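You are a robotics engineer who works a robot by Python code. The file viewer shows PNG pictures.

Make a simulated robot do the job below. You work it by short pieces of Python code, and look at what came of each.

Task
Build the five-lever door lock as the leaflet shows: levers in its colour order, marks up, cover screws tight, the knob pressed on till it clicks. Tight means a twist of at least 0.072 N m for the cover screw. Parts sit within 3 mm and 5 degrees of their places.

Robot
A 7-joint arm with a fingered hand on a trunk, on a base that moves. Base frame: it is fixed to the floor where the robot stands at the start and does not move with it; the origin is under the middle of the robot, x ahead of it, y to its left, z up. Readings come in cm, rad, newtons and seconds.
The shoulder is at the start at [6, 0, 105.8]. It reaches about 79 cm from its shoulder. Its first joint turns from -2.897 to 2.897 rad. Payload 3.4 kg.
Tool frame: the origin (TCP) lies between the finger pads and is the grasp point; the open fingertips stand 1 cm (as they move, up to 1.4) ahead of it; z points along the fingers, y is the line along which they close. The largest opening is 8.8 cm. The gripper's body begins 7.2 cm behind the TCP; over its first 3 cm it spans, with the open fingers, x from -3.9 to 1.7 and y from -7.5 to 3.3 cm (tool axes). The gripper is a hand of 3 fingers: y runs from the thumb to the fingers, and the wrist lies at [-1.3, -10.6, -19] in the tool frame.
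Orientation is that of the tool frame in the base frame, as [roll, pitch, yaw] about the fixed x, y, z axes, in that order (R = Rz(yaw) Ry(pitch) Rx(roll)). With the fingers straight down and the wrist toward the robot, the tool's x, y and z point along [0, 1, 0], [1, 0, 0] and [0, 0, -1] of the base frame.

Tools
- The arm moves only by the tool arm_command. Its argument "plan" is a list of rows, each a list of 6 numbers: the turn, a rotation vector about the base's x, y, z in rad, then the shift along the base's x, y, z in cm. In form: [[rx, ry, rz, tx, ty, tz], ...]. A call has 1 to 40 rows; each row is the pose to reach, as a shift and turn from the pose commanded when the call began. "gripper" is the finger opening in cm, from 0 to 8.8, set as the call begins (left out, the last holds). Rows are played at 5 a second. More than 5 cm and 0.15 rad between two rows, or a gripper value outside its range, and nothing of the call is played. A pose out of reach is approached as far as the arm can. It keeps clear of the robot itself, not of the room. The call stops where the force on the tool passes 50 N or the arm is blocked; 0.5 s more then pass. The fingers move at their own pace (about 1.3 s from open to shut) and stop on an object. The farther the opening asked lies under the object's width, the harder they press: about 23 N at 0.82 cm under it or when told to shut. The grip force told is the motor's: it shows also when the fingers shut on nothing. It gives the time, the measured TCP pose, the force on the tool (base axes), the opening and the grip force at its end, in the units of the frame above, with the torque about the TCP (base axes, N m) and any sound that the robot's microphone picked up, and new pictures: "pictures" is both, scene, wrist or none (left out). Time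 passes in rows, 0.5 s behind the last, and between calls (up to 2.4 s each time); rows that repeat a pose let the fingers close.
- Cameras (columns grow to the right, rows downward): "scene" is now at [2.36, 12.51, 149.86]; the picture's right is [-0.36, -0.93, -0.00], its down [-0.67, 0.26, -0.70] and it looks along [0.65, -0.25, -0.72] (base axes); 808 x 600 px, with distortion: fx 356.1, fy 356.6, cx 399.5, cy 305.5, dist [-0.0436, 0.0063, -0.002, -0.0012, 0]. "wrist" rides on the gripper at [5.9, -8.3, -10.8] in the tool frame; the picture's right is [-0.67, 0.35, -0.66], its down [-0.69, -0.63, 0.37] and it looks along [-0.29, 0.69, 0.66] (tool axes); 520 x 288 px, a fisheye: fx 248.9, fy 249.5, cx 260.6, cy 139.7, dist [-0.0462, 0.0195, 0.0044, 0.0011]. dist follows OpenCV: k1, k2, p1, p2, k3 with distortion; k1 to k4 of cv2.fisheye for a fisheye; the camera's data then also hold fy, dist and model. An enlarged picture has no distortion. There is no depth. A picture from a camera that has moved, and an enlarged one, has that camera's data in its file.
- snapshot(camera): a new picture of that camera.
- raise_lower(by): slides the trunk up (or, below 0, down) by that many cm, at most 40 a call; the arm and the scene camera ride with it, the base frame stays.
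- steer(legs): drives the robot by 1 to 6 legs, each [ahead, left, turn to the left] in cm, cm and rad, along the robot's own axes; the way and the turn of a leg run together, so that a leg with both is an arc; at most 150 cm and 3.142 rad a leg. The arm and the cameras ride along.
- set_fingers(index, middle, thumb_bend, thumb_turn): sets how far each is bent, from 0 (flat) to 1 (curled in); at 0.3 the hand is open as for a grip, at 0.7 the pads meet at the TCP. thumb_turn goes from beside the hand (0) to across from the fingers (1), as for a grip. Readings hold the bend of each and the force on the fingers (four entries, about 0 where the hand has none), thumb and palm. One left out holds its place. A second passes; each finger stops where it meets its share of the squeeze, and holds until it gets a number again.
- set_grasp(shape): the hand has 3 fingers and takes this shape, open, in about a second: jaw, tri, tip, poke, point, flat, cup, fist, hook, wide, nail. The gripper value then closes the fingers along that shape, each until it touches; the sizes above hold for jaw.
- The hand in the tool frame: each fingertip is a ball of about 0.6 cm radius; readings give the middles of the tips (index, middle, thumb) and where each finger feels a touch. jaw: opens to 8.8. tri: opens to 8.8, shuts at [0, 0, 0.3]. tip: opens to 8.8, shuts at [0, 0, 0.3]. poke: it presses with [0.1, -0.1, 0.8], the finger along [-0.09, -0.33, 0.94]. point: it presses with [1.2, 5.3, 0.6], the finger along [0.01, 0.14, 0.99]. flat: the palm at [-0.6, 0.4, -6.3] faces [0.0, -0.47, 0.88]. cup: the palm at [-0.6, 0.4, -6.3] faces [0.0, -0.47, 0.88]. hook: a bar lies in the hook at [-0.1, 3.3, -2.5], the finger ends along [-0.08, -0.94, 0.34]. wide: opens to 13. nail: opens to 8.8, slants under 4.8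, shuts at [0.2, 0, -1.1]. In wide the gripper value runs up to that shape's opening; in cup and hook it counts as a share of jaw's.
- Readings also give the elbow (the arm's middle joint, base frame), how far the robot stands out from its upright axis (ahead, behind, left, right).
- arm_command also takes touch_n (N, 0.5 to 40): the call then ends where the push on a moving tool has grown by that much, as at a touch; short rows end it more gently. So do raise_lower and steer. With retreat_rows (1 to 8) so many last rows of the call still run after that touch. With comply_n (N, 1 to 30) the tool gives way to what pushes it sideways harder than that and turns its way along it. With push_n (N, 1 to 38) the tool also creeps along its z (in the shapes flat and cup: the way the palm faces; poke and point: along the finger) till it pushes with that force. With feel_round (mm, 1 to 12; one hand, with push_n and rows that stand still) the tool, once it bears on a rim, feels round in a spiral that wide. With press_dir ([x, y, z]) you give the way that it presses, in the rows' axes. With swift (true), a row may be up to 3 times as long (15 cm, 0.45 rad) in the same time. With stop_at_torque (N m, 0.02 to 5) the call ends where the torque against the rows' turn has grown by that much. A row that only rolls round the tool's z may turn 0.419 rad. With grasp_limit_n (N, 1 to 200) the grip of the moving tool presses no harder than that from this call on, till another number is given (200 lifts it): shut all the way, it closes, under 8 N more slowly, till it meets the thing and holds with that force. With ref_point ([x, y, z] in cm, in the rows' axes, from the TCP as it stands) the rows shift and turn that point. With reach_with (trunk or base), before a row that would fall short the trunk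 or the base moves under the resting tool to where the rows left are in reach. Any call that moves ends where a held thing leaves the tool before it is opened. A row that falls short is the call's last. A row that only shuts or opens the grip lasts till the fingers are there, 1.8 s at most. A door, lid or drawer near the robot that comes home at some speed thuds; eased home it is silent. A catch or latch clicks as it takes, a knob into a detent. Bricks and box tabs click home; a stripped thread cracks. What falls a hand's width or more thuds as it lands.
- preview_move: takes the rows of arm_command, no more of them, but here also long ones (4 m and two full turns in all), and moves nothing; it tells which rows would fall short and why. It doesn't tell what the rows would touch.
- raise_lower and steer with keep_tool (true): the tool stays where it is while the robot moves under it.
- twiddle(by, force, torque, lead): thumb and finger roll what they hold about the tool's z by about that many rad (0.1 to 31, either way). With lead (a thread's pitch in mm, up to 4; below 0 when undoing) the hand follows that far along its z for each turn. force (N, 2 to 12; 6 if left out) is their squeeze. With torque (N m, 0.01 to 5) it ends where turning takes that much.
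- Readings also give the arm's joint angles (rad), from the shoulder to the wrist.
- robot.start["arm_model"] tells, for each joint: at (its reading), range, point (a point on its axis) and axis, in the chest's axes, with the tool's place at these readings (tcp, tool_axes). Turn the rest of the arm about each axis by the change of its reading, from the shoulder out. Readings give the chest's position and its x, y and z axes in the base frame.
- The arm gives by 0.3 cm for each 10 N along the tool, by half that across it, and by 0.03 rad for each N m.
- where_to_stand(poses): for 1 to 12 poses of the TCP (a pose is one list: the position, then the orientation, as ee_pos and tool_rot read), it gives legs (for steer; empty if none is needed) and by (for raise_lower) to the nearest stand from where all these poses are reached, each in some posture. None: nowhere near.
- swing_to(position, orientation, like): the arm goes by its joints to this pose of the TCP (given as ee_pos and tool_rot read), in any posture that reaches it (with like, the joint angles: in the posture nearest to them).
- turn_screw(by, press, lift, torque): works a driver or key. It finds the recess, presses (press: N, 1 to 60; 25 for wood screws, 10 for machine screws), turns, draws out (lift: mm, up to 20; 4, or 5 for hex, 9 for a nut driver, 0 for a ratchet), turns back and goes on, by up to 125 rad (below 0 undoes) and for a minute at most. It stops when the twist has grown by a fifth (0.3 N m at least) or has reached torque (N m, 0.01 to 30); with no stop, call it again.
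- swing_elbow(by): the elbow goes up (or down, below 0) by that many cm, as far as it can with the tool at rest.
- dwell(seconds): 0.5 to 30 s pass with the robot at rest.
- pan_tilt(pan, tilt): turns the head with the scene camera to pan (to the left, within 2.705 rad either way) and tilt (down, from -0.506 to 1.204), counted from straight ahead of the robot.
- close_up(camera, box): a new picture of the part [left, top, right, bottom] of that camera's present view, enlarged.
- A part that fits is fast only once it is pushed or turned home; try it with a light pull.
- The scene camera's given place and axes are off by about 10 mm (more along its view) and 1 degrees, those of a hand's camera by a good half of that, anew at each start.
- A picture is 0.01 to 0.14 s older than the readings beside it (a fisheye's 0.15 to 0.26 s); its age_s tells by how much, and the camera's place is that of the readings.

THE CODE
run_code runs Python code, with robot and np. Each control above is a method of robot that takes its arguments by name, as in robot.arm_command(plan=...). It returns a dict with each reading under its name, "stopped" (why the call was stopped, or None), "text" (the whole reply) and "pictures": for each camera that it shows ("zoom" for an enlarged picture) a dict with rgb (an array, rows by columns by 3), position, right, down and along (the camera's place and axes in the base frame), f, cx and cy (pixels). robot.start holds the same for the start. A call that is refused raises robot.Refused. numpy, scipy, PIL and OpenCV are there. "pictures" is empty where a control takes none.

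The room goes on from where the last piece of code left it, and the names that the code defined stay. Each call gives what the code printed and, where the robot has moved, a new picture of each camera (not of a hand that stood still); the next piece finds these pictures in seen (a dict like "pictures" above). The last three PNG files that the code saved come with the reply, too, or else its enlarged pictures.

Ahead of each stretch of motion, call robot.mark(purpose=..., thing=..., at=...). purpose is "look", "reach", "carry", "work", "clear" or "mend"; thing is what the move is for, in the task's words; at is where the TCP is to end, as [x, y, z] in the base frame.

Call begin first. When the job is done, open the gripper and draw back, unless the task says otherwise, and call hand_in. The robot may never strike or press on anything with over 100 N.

Request:
begin()

```text
The code runs in /workdir/runs/start0.
time_s: 0.0
ee_pos: [26.92, -27.98, 123.65]
tool_rot: [3.139, -0.001, 1.571]
ft_force: [0.4, -0.3, 0.1]
wrist_torque: [-0.04, 0.01, 0.02]
width: 8.73
grip_force: 0.0
shape: jaw
bend: [0.3, 0.3, 0.3, 0.97]
finger forces: [0.0, 0.1, 0.0, 0.0, 0.0, 0.0]
fingertips: [[0.42, 4.94, 0.24], [-0.95, 5.02, 0.27], [0.01, -5.0, 0.12]]
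joint angles: [-0.504, -0.515, -1.148, 1.407, -0.059, 1.438, -0.723]
elbow: [-2.61, -8.03, 128.93]
trunk travel left (down, up): [-53.1, 5.9]
robot x, y, heading: [-0.03, -0.24, 0.001]
stands out: [33.3, 24.5, 24.0, 34.1]
chest position: [-0.11, -0.0, 105.75]
chest axes: [[1.0, 0.0, 0.0009], [0.0, 1.0, 0.0], [-0.0009, 0.0, 1.0]]
head pan, tilt: [-0.37, 0.801]
at 0 s; pictures: scene, wrist
```

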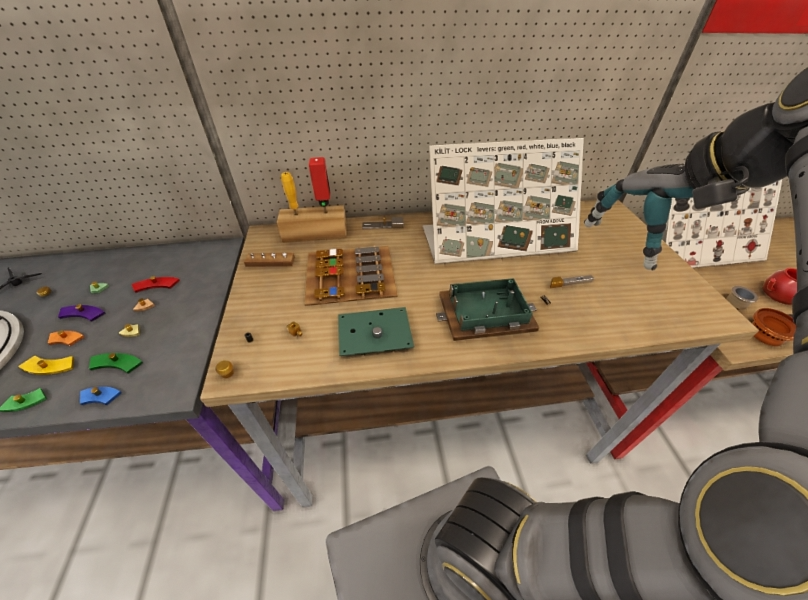

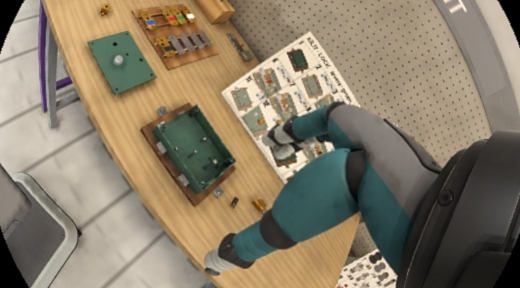

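```python
import numpy as np
from PIL import Image
print(robot.start.keys())
for k,v in robot.start.items():
    if k not in('pictures','text'): print(k, v)
def zoom(box,name,cam='scene'):
    r=robot.close_up(camera=cam,box=list(box))
    p=r['pictures']['zoom']
    Image.fromarray(p['rgb']).save(name+'.png')
    return p
z=zoom([420,130,595,270],'leaf')
print({k:v for k,v in z.items() if k!='rgb'}, z['rgb'].shape)
```

```text
dict_keys(['stopped', 'text', 'time_s', 'ee_pos', 'tool_rot', 'ft_force', 'wrist_torque', 'width', 'grip_force', 'shape', 'bend', 'finger forces', 'fingertips', 'joint angles', 'elbow', 'trunk travel left (down, up)', 'robot x, y, heading', 'stands out', 'chest position', 'chest axes', 'head pan, tilt', 'pictures', 'arm_model'])
stopped None
time_s 0.0
ee_pos [26.92, -27.98, 123.65]
tool_rot [3.139, -0.001, 1.571]
ft_force [0.4, -0.3, 0.1]
wrist_torque [-0.04, 0.01, 0.02]
width 8.73
grip_force 0.0
shape jaw
bend [0.3, 0.3, 0.3, 0.97]
finger forces [0.0, 0.1, 0.0, 0.0, 0.0, 0.0]
fingertips [[0.42, 4.94, 0.24], [-0.95, 5.02, 0.27], [0.01, -5.0, 0.12]]
joint angles [-0.504, -0.515, -1.148, 1.407, -0.059, 1.438, -0.723]
elbow [-2.61, -8.03, 128.93]
trunk travel left (down, up) [-53.1, 5.9]
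robot x, y, heading [-0.03, -0.24, 0.001]
stands out [33.3, 24.5, 24.0, 34.1]
chest position [-0.11, -0.0, 105.75]
chest axes [[1.0, 0.0, 0.0009], [0.0, 1.0, 0.0], [-0.0009, 0.0, 1.0]]
head pan, tilt [-0.37, 0.801]
arm_model {'at': [-0.50475, -0.51435, -1.1479, 1.40691, -0.06004, 1.43763, -0.72239], 'range': [[-2.86234, 2.86234], [-1.46608, 2.05949], [-2.56563, 2.56563], [0.03491, 2.56563], [-2.86234, 2.86234], [-2.00713, 2.00713], [-3.00197, 3.00197]], 'point': [[6.08, 0.0, -15.32], [6.1, 0.0, 0.03], [2.74, -1.86, 6.83], [-2.51, -8.34, 23.4], [2.31, -15.31, 29.62], [16.54, -29.17, 36.81], [20.75, -29.17, 31.22]], 'axis': [[-0.0009, 0.0, -1.0], [-0.4836, 0.8753, 0.0005], [-0.4298, -0.2379, 0.871], [0.4968, 0.7432, 0.4481], [0.6737, -0.6558, 0.3406], [0.5288, 0.7498, 0.3977], [0.6012, -0.0001, -0.7991]], 'slides': [False, False, False, False, False, False, False], 'tcp': [27.12, -27.9, 17.82], 'tool_axes': [[0.0006, 1.0, 0.0004], [1.0, -0.0006, -0.0008], [-0.0008, 0.0004, -1.0]]}
{'position': array([  2.36,  12.51, 149.86]), 'right': array([-3.619e-01, -9.322e-01, -3.000e-04]), 'down': array([-0.6686,  0.2598, -0.6968]), 'along': array([ 0.6497, -0.252 , -0.7173]), 'f': 1497.7, 'cx': -60.1, 'cy': 751.9, 'age_s': 0.052} (603, 808, 3)
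at 0 s; pictures: leaf.png
```

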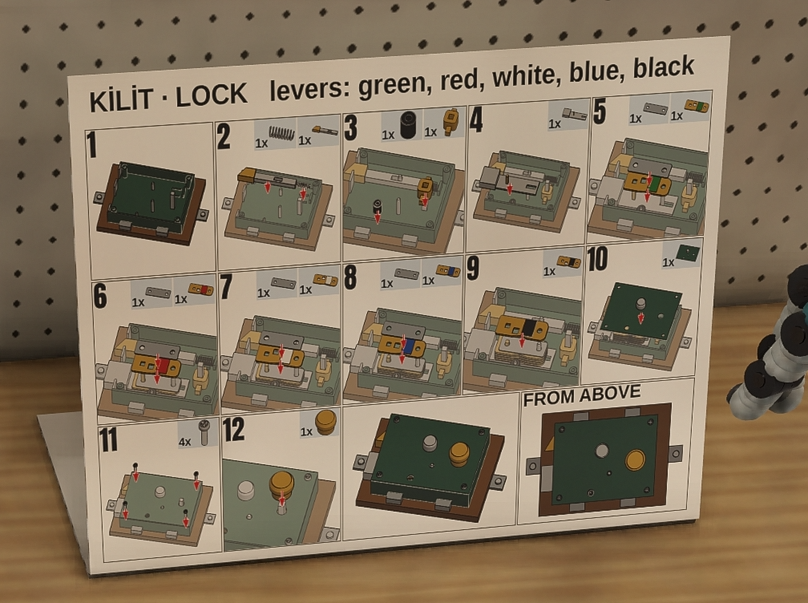

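```python
z=zoom([432,150,496,198],'l1')
z=zoom([488,148,552,196],'l2')
z=zoom([524,146,588,194],'l3')
```

```text
at 0 s; pictures: l1.png, l2.png, l3.png
```

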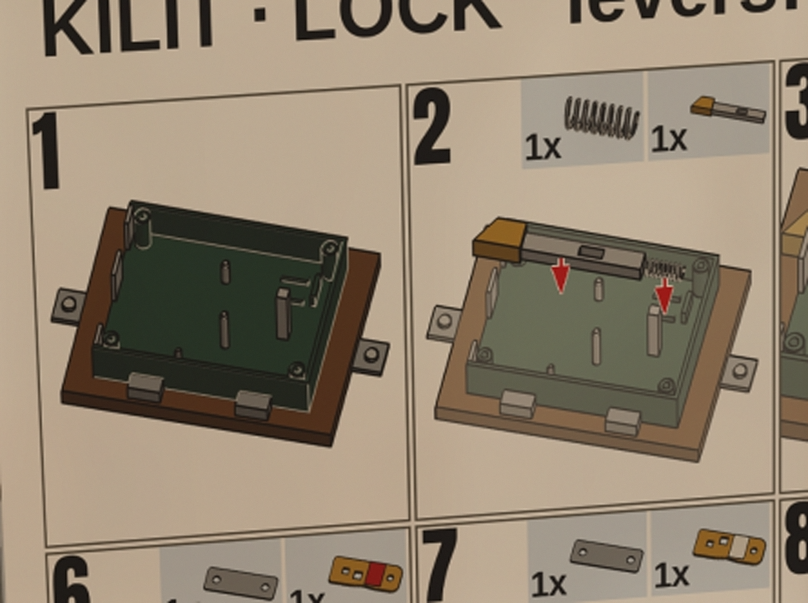

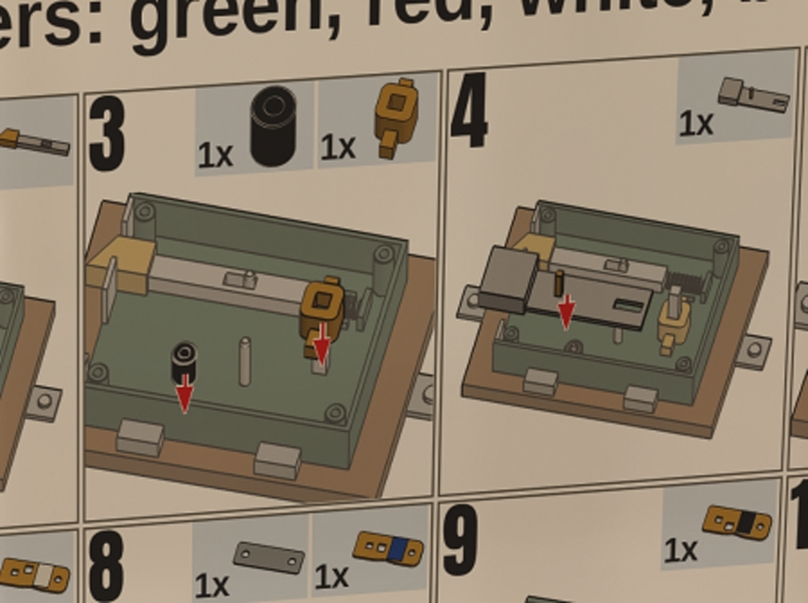

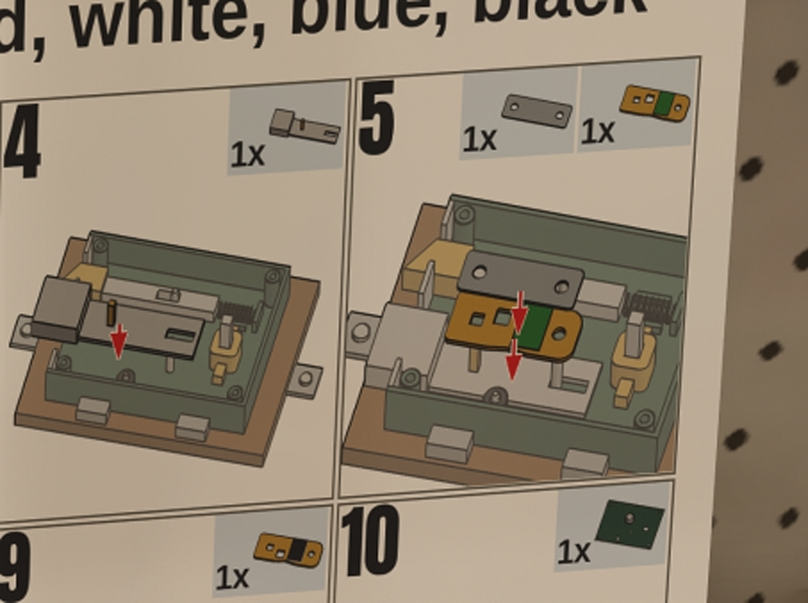

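```python
z=zoom([434,186,498,234],'l1')
z=zoom([490,182,586,230],'l2')
z=zoom([434,215,498,263],'l3')
```

```text
at 0 s; pictures: l1.png, l2.png, l3.png
```

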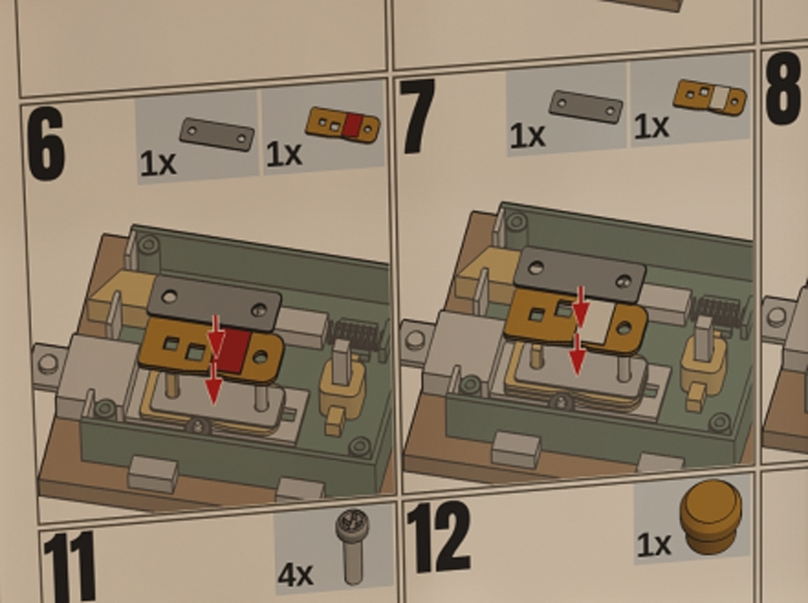

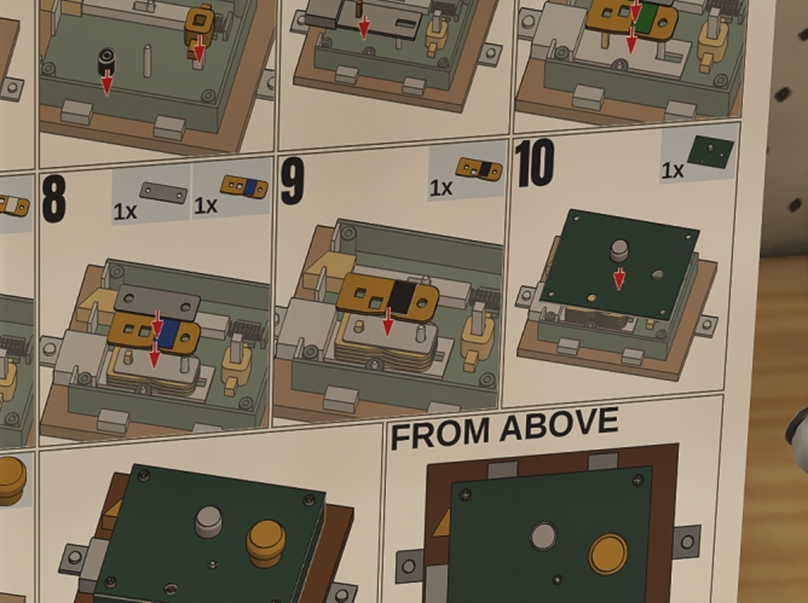

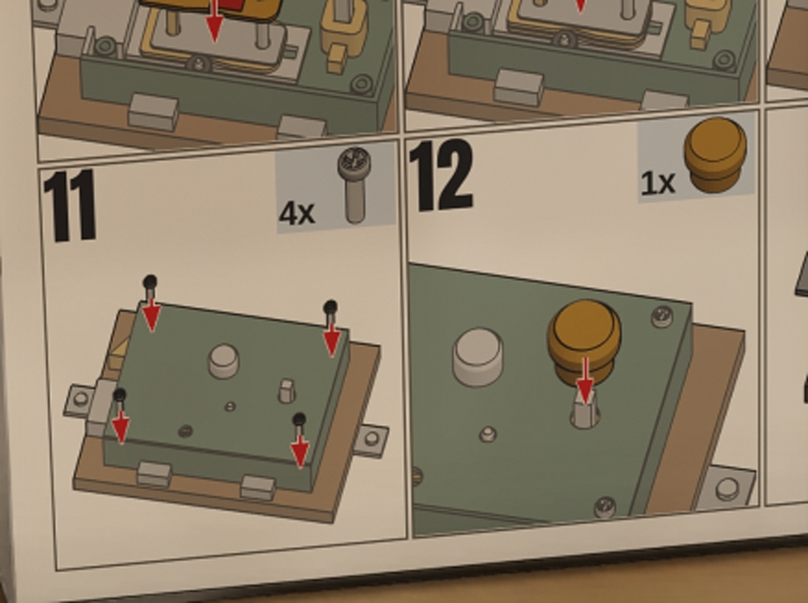

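```python
z=zoom([492,210,580,262],'l1')
z=zoom([430,265,550,345],'l2')
z=zoom([295,235,405,315],'l3')
```

```text
at 0 s; pictures: l1.png, l2.png, l3.png
```

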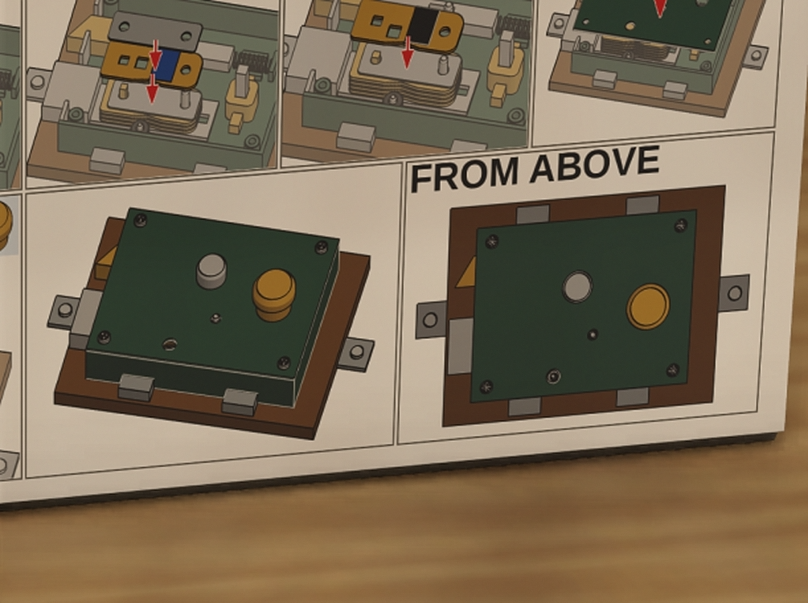

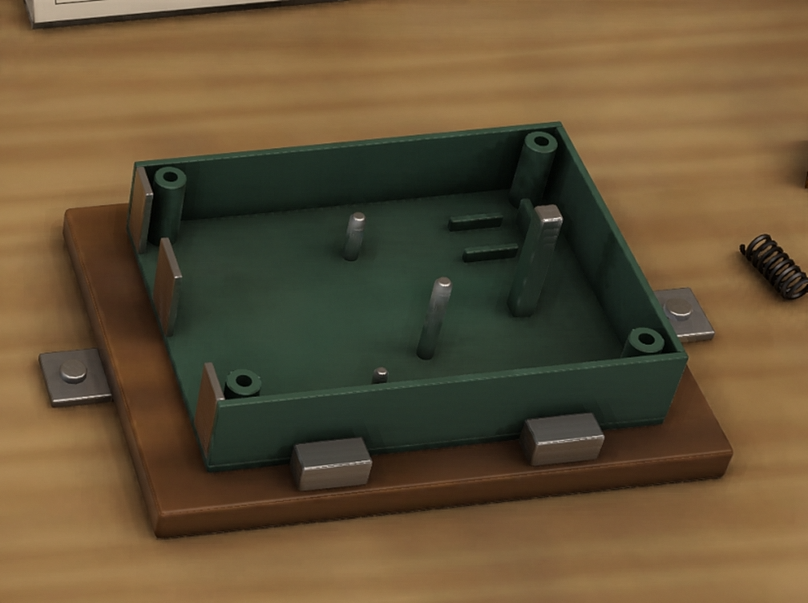

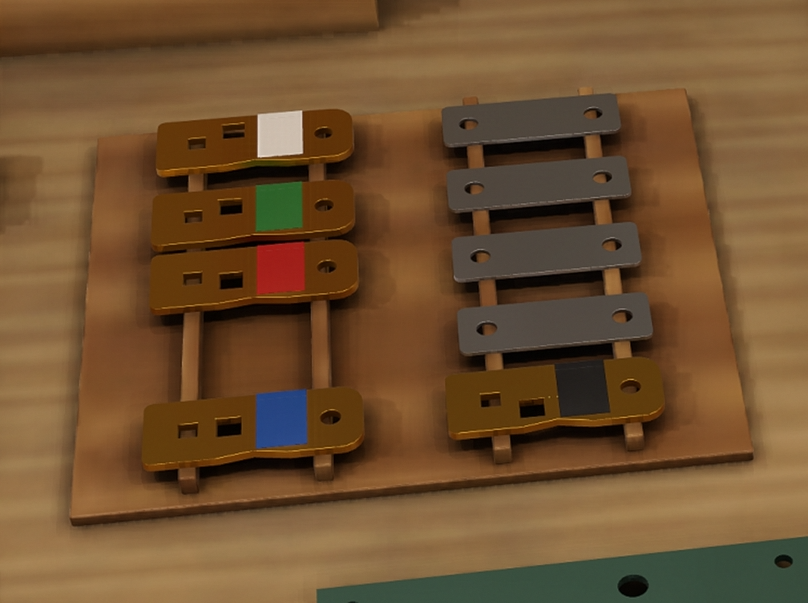

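```python
z=zoom([530,260,602,314],'l1')
z=zoom([235,150,415,280],'l2')
z=zoom([205,305,315,387],'l3')
```

```text
at 0 s; pictures: l1.png, l2.png, l3.png
```

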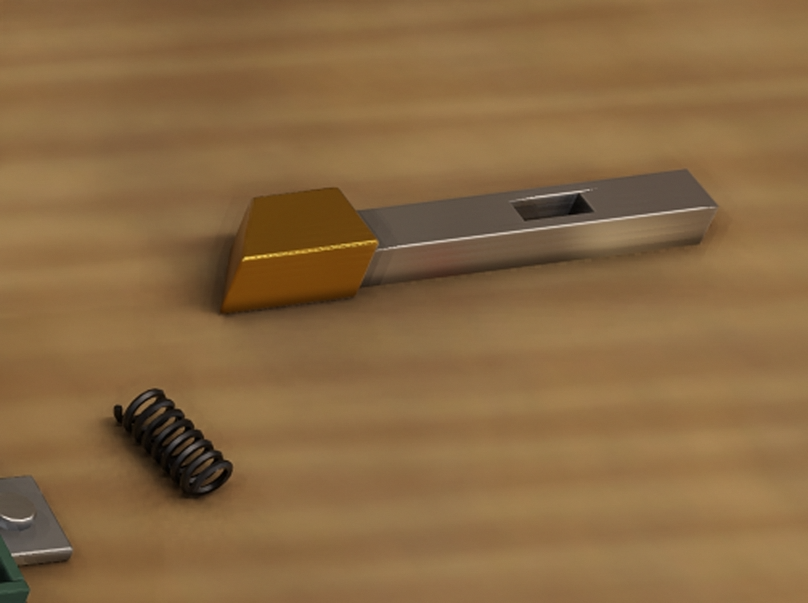

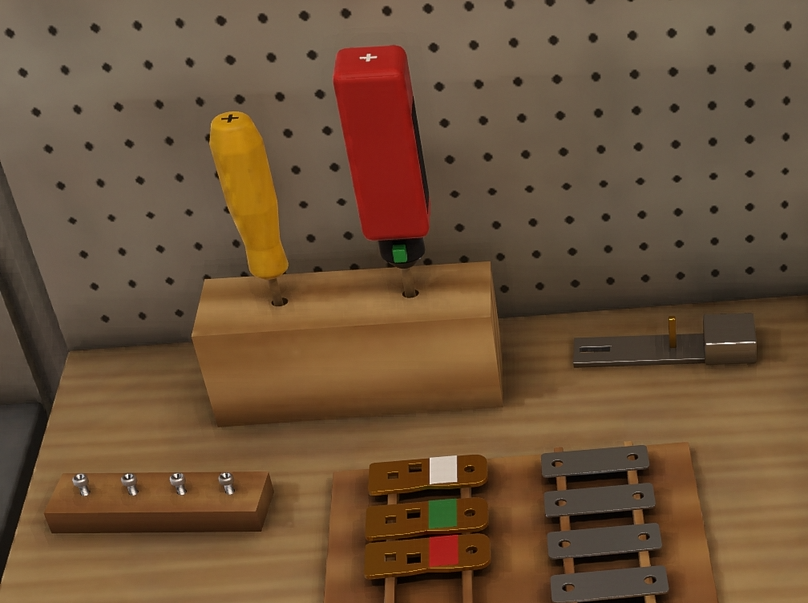

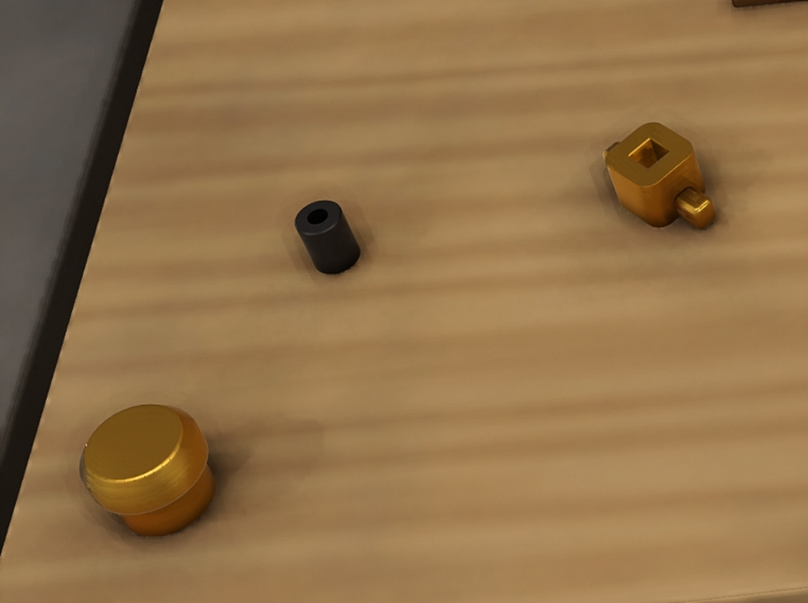

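```python
z=zoom([330,298,420,365],'l1')
z=zoom([352,200,416,248],'l2')
z=zoom([238,236,302,284],'l3')
```

```text
at 0 s; pictures: l1.png, l2.png, l3.png
```

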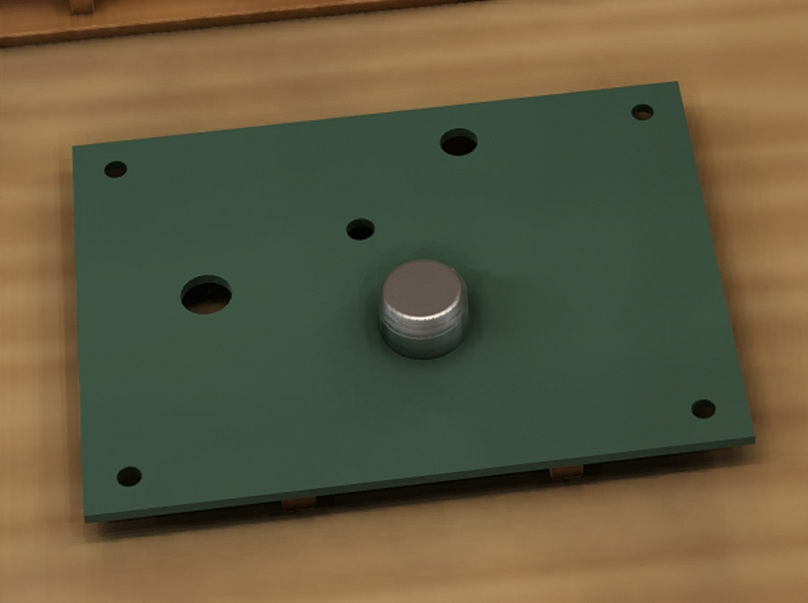

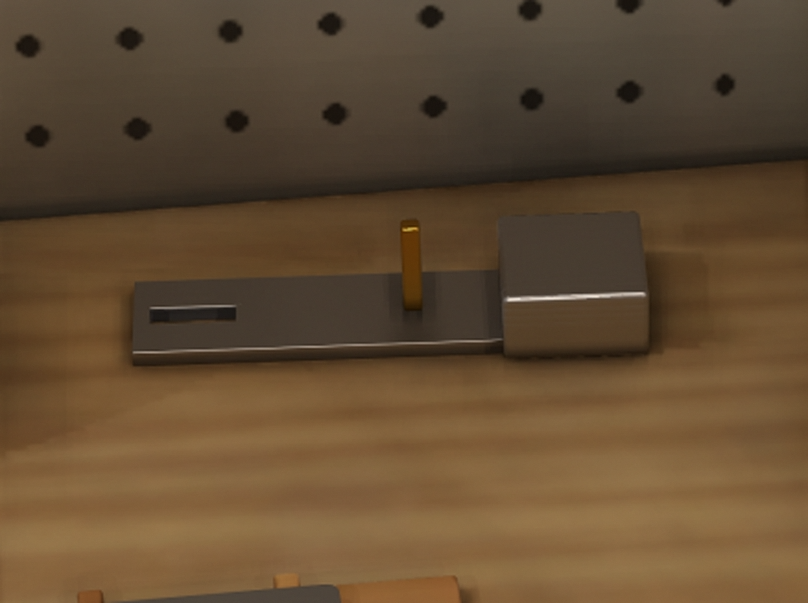

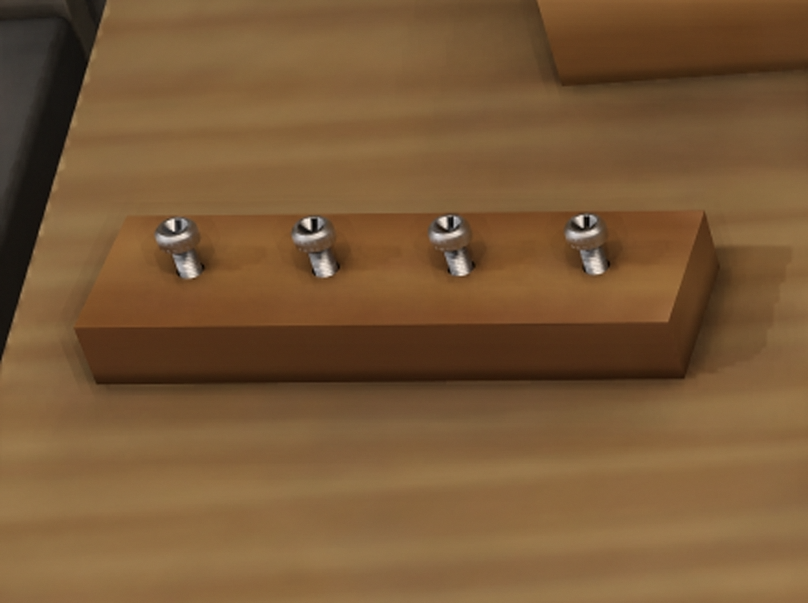

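```python
import cv2, pickle, os
from scipy.spatial.transform import Rotation as Rot
from scipy.optimize import least_squares
np.set_printoptions(precision=3,suppress=True,linewidth=150)
for c in ('scene','wrist'):
    print(c,{k:v for k,v in robot.start['pictures'][c].items() if k!='rgb'})
def Rc(p): 
    M=np.array([p['right'],p['down'],p['along']],float).T
    u,s,vt=np.linalg.svd(M); return u@vt
def ray_cam(p,u,v):
    if 'dist' in p and p.get('dist') is not None:
        K=np.array([[p['f'],0,p['cx']],[0,p.get('fy',p['f']),p['cy']],[0,0,1.]])
        pt=np.array([[[u,v]]],float)
        if 'fish' in str(p.get('model','')):
            q=cv2.fisheye.undistortPoints(pt,K,np.array(p['dist'],float)[:4])[0,0]
        else:
            q=cv2.undistortPoints(pt,K,np.array(p['dist'],float))[0,0]
        d=np.array([q[0],q[1],1.])
    else:
        d=np.array([(u-p['cx'])/p['f'],(v-p['cy'])/p.get('fy',p['f']),1.])
    return d/np.linalg.norm(d)
def ray(p,u,v): return np.array(p['position'],float), Rc(p)@ray_cam(p,u,v)
def onz(p,u,v,z):
    o,d=ray(p,u,v); return o+d*(z-o[2])/d[2]
def tri(rays):
    A=np.zeros((3,3));b=np.zeros(3)
    for o,d in rays:
        M=np.eye(3)-np.outer(d,d);A+=M;b+=M@o
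    x=np.linalg.solve(A,b)
    return x,[float(np.linalg.norm(np.cross(x-o,d))) for o,d in rays]
Z={}
def zoom(box,name,cam='scene',save=True):
    r=robot.close_up(camera=cam,box=[int(b) for b in box])
    p=r['pictures']['zoom']; Z[name]=p
    if save: Image.fromarray(p['rgb']).save(name+'.png')
    return p
p=zoom([130,95,250,215],'w_case','wrist'); print({k:v for k,v in p.items() if k!='rgb'},p['rgb'].shape)
p=zoom([75,0,235,100],'w_cov','wrist'); print({k:v for k,v in p.items() if k!='rgb'},p['rgb'].shape)
p=zoom([430,265,550,345],'s_case',save=False);print({k:v for k,v in p.items() if k!='rgb'})
p=zoom([330,298,420,365],'s_cov',save=False)
```

```text
scene {'position': array([  2.36,  12.51, 149.86]), 'right': array([-0.362, -0.932, -0.   ]), 'down': array([-0.669,  0.26 , -0.697]), 'along': array([ 0.65 , -0.252, -0.717]), 'f': 356.1, 'cx': 399.5, 'cy': 305.5, 'fy': 356.6, 'dist': array([-0.044,  0.006, -0.002, -0.001,  0.   ]), 'model': 'radial', 'age_s': 0.052}
wrist {'position': array([ 18.65, -21.9 , 134.37]), 'right': array([ 0.347, -0.669,  0.657]), 'down': array([-0.629, -0.686, -0.366]), 'along': array([ 0.696, -0.286, -0.659]), 'f': 248.9, 'cx': 260.6, 'cy': 139.7, 'fy': 249.5, 'dist': array([-0.046,  0.019,  0.004,  0.001]), 'model': 'fisheye', 'age_s': 0.222}
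{'position': array([ 18.65, -21.9 , 134.37]), 'right': array([ 0.347, -0.669,  0.657]), 'down': array([-0.629, -0.686, -0.366]), 'along': array([ 0.696, -0.286, -0.659]), 'f': 913.8, 'cx': 558.6, 'cy': 192.2, 'age_s': 0.222} (520, 520, 3)
{'position': array([ 18.65, -21.9 , 134.37]), 'right': array([ 0.347, -0.669,  0.657]), 'down': array([-0.629, -0.686, -0.366]), 'along': array([ 0.696, -0.286, -0.659]), 'f': 508.6, 'cx': 572.7, 'cy': 515.9, 'age_s': 0.222} (520, 520, 3)
{'position': array([  2.36,  12.51, 149.86]), 'right': array([-0.362, -0.932, -0.   ]), 'down': array([-0.669,  0.26 , -0.697]), 'along': array([ 0.65 , -0.252, -0.717]), 'f': 2366.3, 'cx': -202.8, 'cy': 303.4, 'age_s': 0.052}
at 0 s; pictures: w_case.png, w_cov.png
```

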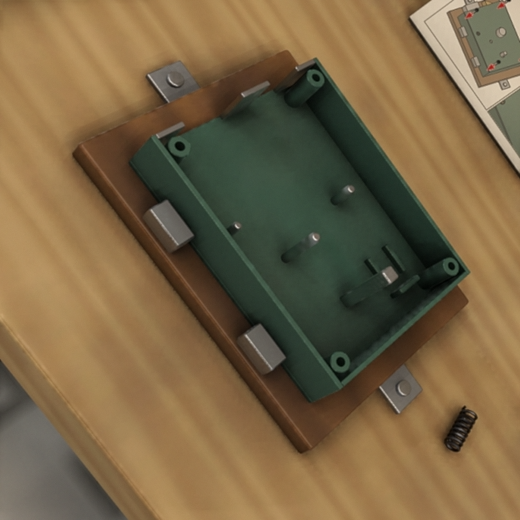

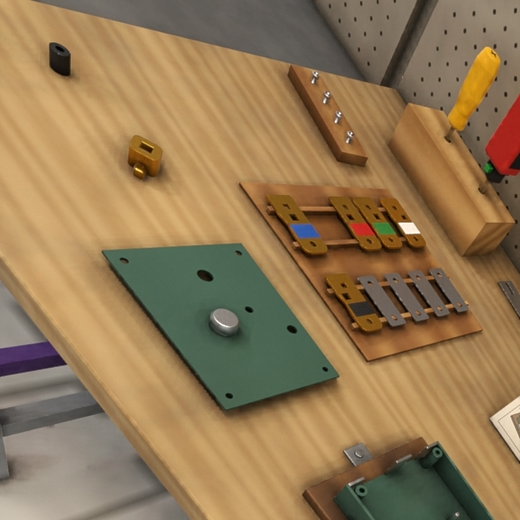

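```python
S=Z['s_case'];W=Z['w_case']
pts={'bBL':((170,177),(315,77)),'bBR':((540,141),(451,266)),'bFL':((243,381),(179,146)),'bFR':((646,339),(340,362)),
'pinL':((357,217),(349,189)),'piv':((442,284),(313,238)),'small':((380,372),(237,227)),'sq':((548,213),(389,274)),
'tabL':((73,369),(175,78)),'tabR':((678,303),(404,387))}
P0={}
for k,(a,b) in pts.items():
    x,e=tri([ray(S,*a),ray(W,*b)]);P0[k]=x;print(k,x,np.round(e,2))
S=Z['s_cov'];W=Z['w_cov']
for k,(a,b) in {'cFL':((129,476),(124,260)),'cBL':((115,169),(239,253)),'cBR':((642,112),(326,370)),'cFR':((703,408),(229,396)),'knob':((421,288),(225,320)),'big':((206,294),(205,275))}.items():
    x,e=tri([ray(S,*a),ray(W,*b)]);P0[k]=x;print(k,x,np.round(e,2))
for a,b in [('bBL','bBR'),('bFL','bFR'),('bBL','bFL'),('bBR','bFR'),('cBL','cBR'),('cFL','cFR'),('cBL','cFL'),('cBR','cFR')]:
    d=P0[b]-P0[a];print(a,b,np.linalg.norm(d),np.degrees(np.arctan2(d[1],d[0])))
sc=robot.start['pictures']['scene']
zt=P0['tabL'][2]-0.5
for n,uv in {'tFL':(205,395),'tFR':(756,333),'tBL':(250,226),'tBR':(621,202),'latch':(572,281),'spring':(545,300),'bolt':(383,225),'foll':(293,331),'bush':(249,340),'knob':(225,373),'screws':(269,262),'drvblock':(313,240),'rack':(350,277),'leafL':(435,263),'leafR':(577,250)}.items():
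    print(n,onz(sc,*uv,zt))
```

```text
bBL [ 56.323 -23.045  91.169] [0.19 0.19]
bBR [ 53.081 -36.743  91.117] [0.26 0.26]
bFL [ 46.367 -20.603  91.328] [0.19 0.19]
bFR [ 42.931 -34.14   91.534] [0.24 0.24]
pinL [ 52.789 -29.002  90.163] [0.26 0.26]
piv [ 47.41  -28.874  91.825] [0.27 0.27]
small [ 45.563 -25.569  90.564] [0.25 0.25]
sq [ 48.046 -33.192  93.173] [0.24 0.24]
tabL [ 52.3   -17.574  87.102] [0.19 0.19]
tabR [ 46.727 -39.467  87.58 ] [0.3 0.3]
cFL [49.927  6.819 87.842] [0.1 0.1]
cBL [60.003  4.523 87.582] [0.11 0.11]
cBR [56.865 -9.218 87.526] [0.17 0.17]
cFR [46.703 -6.848 87.902] [0.17 0.17]
knob [51.823 -1.366 89.023] [0.25 0.25]
big [54.807  3.501 87.791] [0.11 0.11]
bBL bBR 14.076702684274599 -103.31451528477635
bFL bFR 13.967630527837684 -104.24300939133646
bBL bFL 10.25191318589694 166.219841435973
bBR bFR 10.486812398579238 165.61565119164476
cBL cBR 14.094584622186556 -102.86502004145645
cFL cFR 14.042112870804894 -103.27190086480492
cBL cFL 10.337761142852353 167.16502206453754
cBR cFR 10.44107901207101 166.87455887052397
tFL [50.363 35.896 86.602]
tFR [ 19.899 -85.985  86.602]
tBL [109.79   21.977  86.602]
tBR [  78.635 -101.346   86.602]
latch [ 51.349 -56.185  86.602]
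spring [ 48.063 -44.784  86.602]
bolt [ 94.73  -17.714  86.602]
foll [60.903 16.338 86.602]
bush [61.826 26.218 86.602]
knob [54.437 31.814 86.602]
screws [88.913 18.46  86.602]
drvblock [94.806  4.689 86.602]
rack [74.4   -1.175 86.602]
leafL [ 71.505 -24.992  86.602]
leafR [ 61.855 -66.927  86.602]
at 0 s; pictures: none, as the robot has not moved
```

```python
wr=robot.start['pictures']['wrist']
print('base corner',tri([ray(sc,493,468),ray(wr,78,232)]), tri([ray(sc,328,538),ray(wr,20,175)]))
for z in (0,20,30,40): print(z,onz(sc,493,468,z),onz(sc,328,538,z))
print('legs',onz(sc,305,505,0),onz(sc,595,462,0), onz(sc,400,428,0))
TH=np.radians(-13.7)
def T2B(X,Y,z): return np.array([X*np.cos(TH)-Y*np.sin(TH),X*np.sin(TH)+Y*np.cos(TH),z])
def B2T(p): return np.array([p[0]*np.cos(TH)+p[1]*np.sin(TH),-p[0]*np.sin(TH)+p[1]*np.cos(TH),p[2]])
def pose(X,Y,z,a=0): return list(T2B(X,Y,z))+[np.pi,0,np.pi/2+TH+a]
for n,ps in {'bolt':[pose(96,5,88)],'case':[pose(55,-16,89),pose(63,-42,88),pose(57,-32,88)],'case180':[pose(53,-12,90,np.pi)],
  'all':[pose(55,-16,89),pose(63,-42,88),pose(54,40,88),pose(45,44,88),pose(78,20,88)],
  'drv':[pose(94,23,106),pose(94,23,120),pose(82,42,110),pose(55,-22,112)]}.items():
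    try:
        r=robot.where_to_stand(poses=[[float(x) for x in p] for p in ps]);print(n,r['text'])
    except Exception as e: print(n,e)
p=zoom([200,380,660,600],'under')
p=zoom([0,100,150,288],'wbase','wrist')
```

```text
base corner (array([ 21.417, -19.594,  63.7  ]), [1.2690699471710778, 1.2690699471710758]) (array([25.218, 19.055, 28.448]), [7.310600066659326, 7.310600066659322])
0 [ 37.463 -42.306   0.   ] [37.515 26.74   0.   ]
20 [ 32.778 -34.991  20.   ] [32.824 24.841 20.   ]
30 [ 30.436 -31.333  30.   ] [30.478 23.891 30.   ]
40 [ 28.094 -27.675  40.   ] [28.132 22.942 40.   ]
legs [51.542 32.367  0.   ] [ 23.341 -83.36    0.   ] [ 67.682 -13.062   0.   ]
bolt legs: [[30.0, -15.0, 0.0], [0.0, 0.0, -0.262]]
by: -20.0
case legs: [[7.5, -22.5, 0.0]]
by: 0.0
case180 legs: [[15.0, 0.0, 0.0]]
by: 0.0
all legs: [[15.0, -7.5, 0.0]]
by: 0.0
drv legs: None
by: None
at 0 s; pictures: scene, wrist, under.png, wbase.png
```

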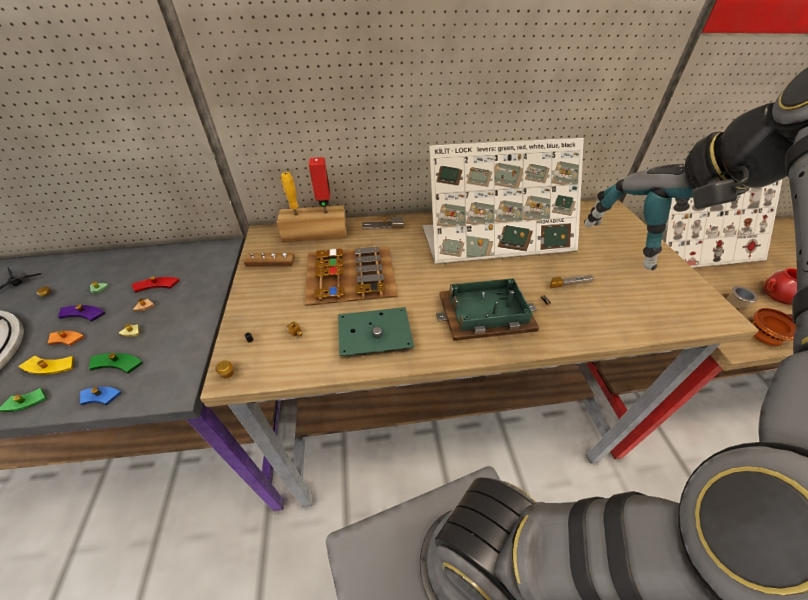

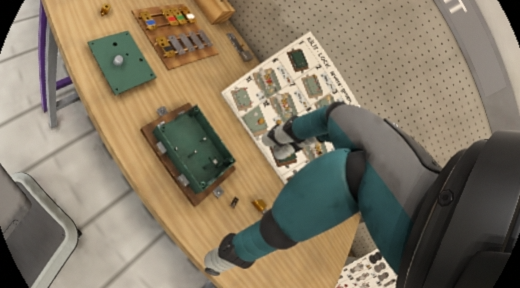

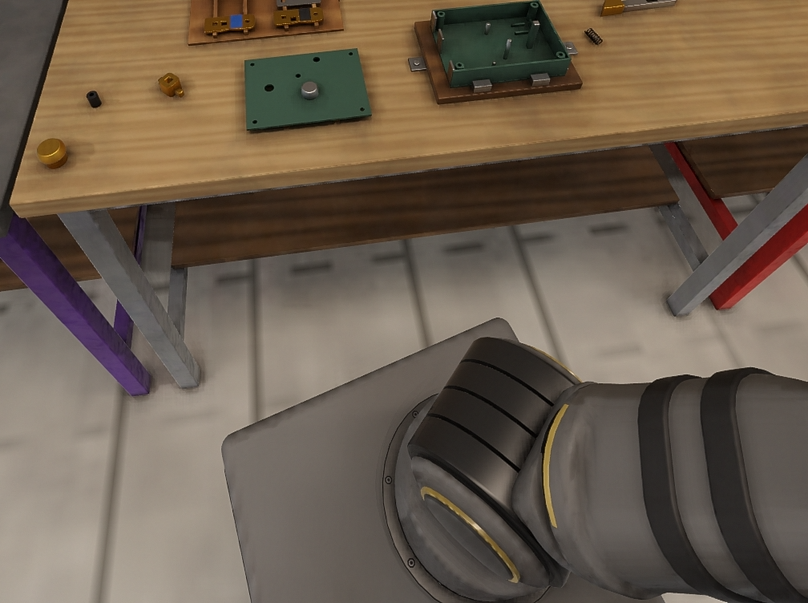

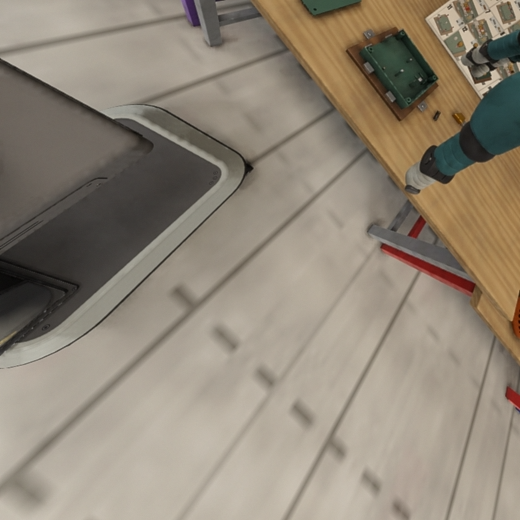

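```python
print('plate corner',tri([ray(Z['under'],502,318),ray(Z['wbase'],154,146)]))
x,_=tri([ray(Z['under'],502,318),ray(Z['wbase'],154,146)])
print('left corner',onz(Z['under'],222,438,x[2]),'ring',onz(Z['under'],415,408,x[2]+0.5),onz(Z['under'],383,480,x[2]+.5),onz(Z['under'],410,580,x[2]+.5))
p=zoom([235,150,415,280],'s_drv',save=False)
W=Z['w_cov']
for n,(a,b) in {'yellowtop':((230,119),(491,50)),'hole_y':((280,301),(449,140)),'hole_r':((410,293),(483,190)),'scr1':((81,479),(316,75)),'scr4':((226,478),(351,134)),'blockFR':((494,314),(469,233))}.items():
    x,e=tri([ray(p,*a),ray(W,*b)]);print(n,x,B2T(x),np.round(e,2))
for n,(a,b) in {'leafTL':((430,145),(311,32)),'leafBL':((435,263),(220,94))}.items():
    x,e=tri([ray(sc,*a),ray(wr,*b)]);print(n,x,B2T(x),np.round(e,2))
AM=robot.start['arm_model']
Q0=np.array(AM['at']);QR=np.array(AM['range']);PT=np.array(AM['point']);AX=np.array(AM['axis']);AX/=np.linalg.norm(AX,axis=1)[:,None]
TA=np.array(AM['tool_axes']).T
def fk(q):
    R=np.eye(3);t=np.zeros(3);pts=[]
    for i in range(7):
        pts.append(R@PT[i]+t)
        Ri=Rot.from_rotvec(AX[i]*(q[i]-Q0[i])).as_matrix()
        t=t+R@(PT[i]-Ri@PT[i]);R=R@Ri
    return R@np.array(AM['tcp'])+t,R@TA,np.array(pts)
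print(fk(np.zeros(7)))
print(fk(Q0))
```

```text
plate corner (array([ 17.477, -10.816,  85.813]), [0.2976406522085365, 0.2976406522085303])
left corner [17.846 18.792 85.813] ring [13.54   1.378 86.313] [ 9.588  6.371 86.313] [ 2.865  6.97  86.313]
yellowtop [ 99.358   7.91  105.997] [ 94.658  31.217 105.997] [0.08 0.08]
hole_y [100.945   7.42   92.515] [96.316 31.116 92.515] [0.04 0.04]
hole_r [98.607 -0.97  92.703] [96.032 22.412 92.703] [0.04 0.04]
scr1 [91.723 22.386 88.301] [83.812 43.473 88.301] [0.05 0.05]
scr4 [88.423 13.824 88.402] [82.634 34.373 88.402] [0.02 0.02]
blockFR [90.671 -5.038 92.781] [89.284 16.579 92.781] [1.66 1.66]
leafTL [ 87.323 -29.006 112.683] [ 91.708  -7.499 112.683] [0.13 0.13]
leafBL [ 71.318 -25.059  86.18 ] [75.224 -7.455 86.18 ] [0.44 0.44]
(array([ 9.133,  1.264, 78.666]), array([[-0.   , -0.798,  0.602],
       [ 1.   , -0.   ,  0.   ],
       [-0.   ,  0.602,  0.798]]), array([[  6.08 ,   0.   , -15.32 ],
       [  6.099,  -0.003,   0.03 ],
       [  6.102,  -0.003,   7.84 ],
       [  9.547,  -0.002,  26.067],
       [  6.128,  -0.   ,  36.007],
       [  6.151,  -0.009,  57.133],
       [  6.154,  -0.006,  64.131]]))
(array([ 27.12, -27.9 ,  17.82]), array([[ 0.001,  1.   , -0.001],
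       [ 1.   , -0.001,  0.   ],
       [ 0.   , -0.001, -1.   ]]), array([[  6.08,   0.  , -15.32],
       [  6.1 ,   0.  ,   0.03],
       [  2.74,  -1.86,   6.83],
       [ -2.51,  -8.34,  23.4 ],
       [  2.31, -15.31,  29.62],
       [ 16.54, -29.17,  36.81],
       [ 20.75, -29.17,  31.22]]))
at 0 s; pictures: 030_zoom.png
```

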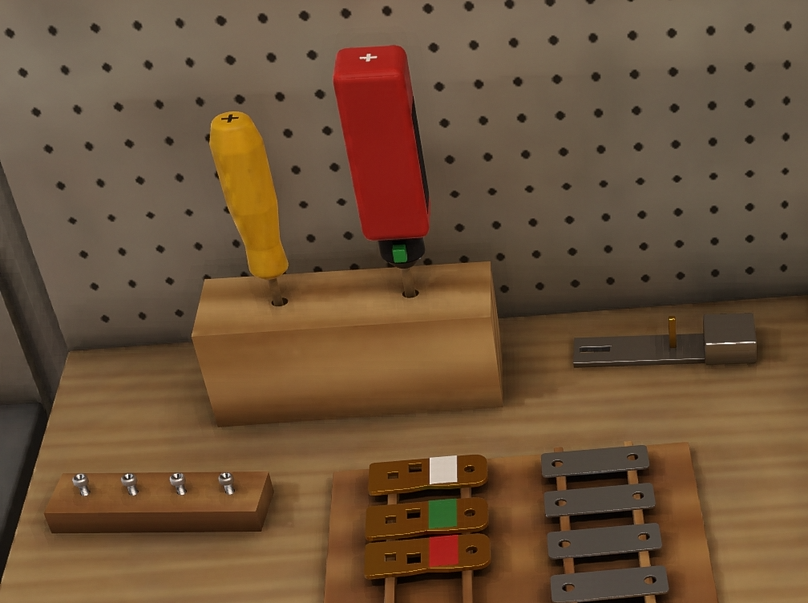

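```python
def onX(p,u,v,X):
    o,d=ray(p,u,v); ex=np.array([np.cos(TH),np.sin(TH),0]); return o+d*(X-o@ex)/(d@ex)
p=Z['s_drv']
print('red top',B2T(onX(p,368,58,96.0)),'bottom front',B2T(onX(p,397,238,94.5)))
print('wall', B2T(onz(p,650,307,86.3)),B2T(onz(p,120,347,86.3)))
def wts(ps):
    r=robot.where_to_stand(poses=[[float(x) for x in p] for p in ps])
    if r['legs'] is None: return None
    L=r['legs']
    return L,r['by'],(B2T([L[0][0],L[0][1],0]) if L else None)
for z in (100,103,106,109,112):
    print(z,wts([pose(96,22.4,z)]))
for X in (84,86,88,90,92,94):
    print('X',X,wts([pose(X,22.4,108)]))
p=zoom([0,150,70,220],'wplate','wrist')
p=zoom([290,150,350,225],'red')
```

```text
red top [ 96.     22.547 108.743] bottom front [94.5   22.497 97.61 ]
wall [102.455   5.754  86.3  ] [102.162  44.13   86.3  ]
100 None
103 None
106 None
109 None
112 None
X 84 None
X 86 None
X 88 None
X 90 None
X 92 None
X 94 None
at 0 s; pictures: scene, wrist, wplate.png, red.png
```

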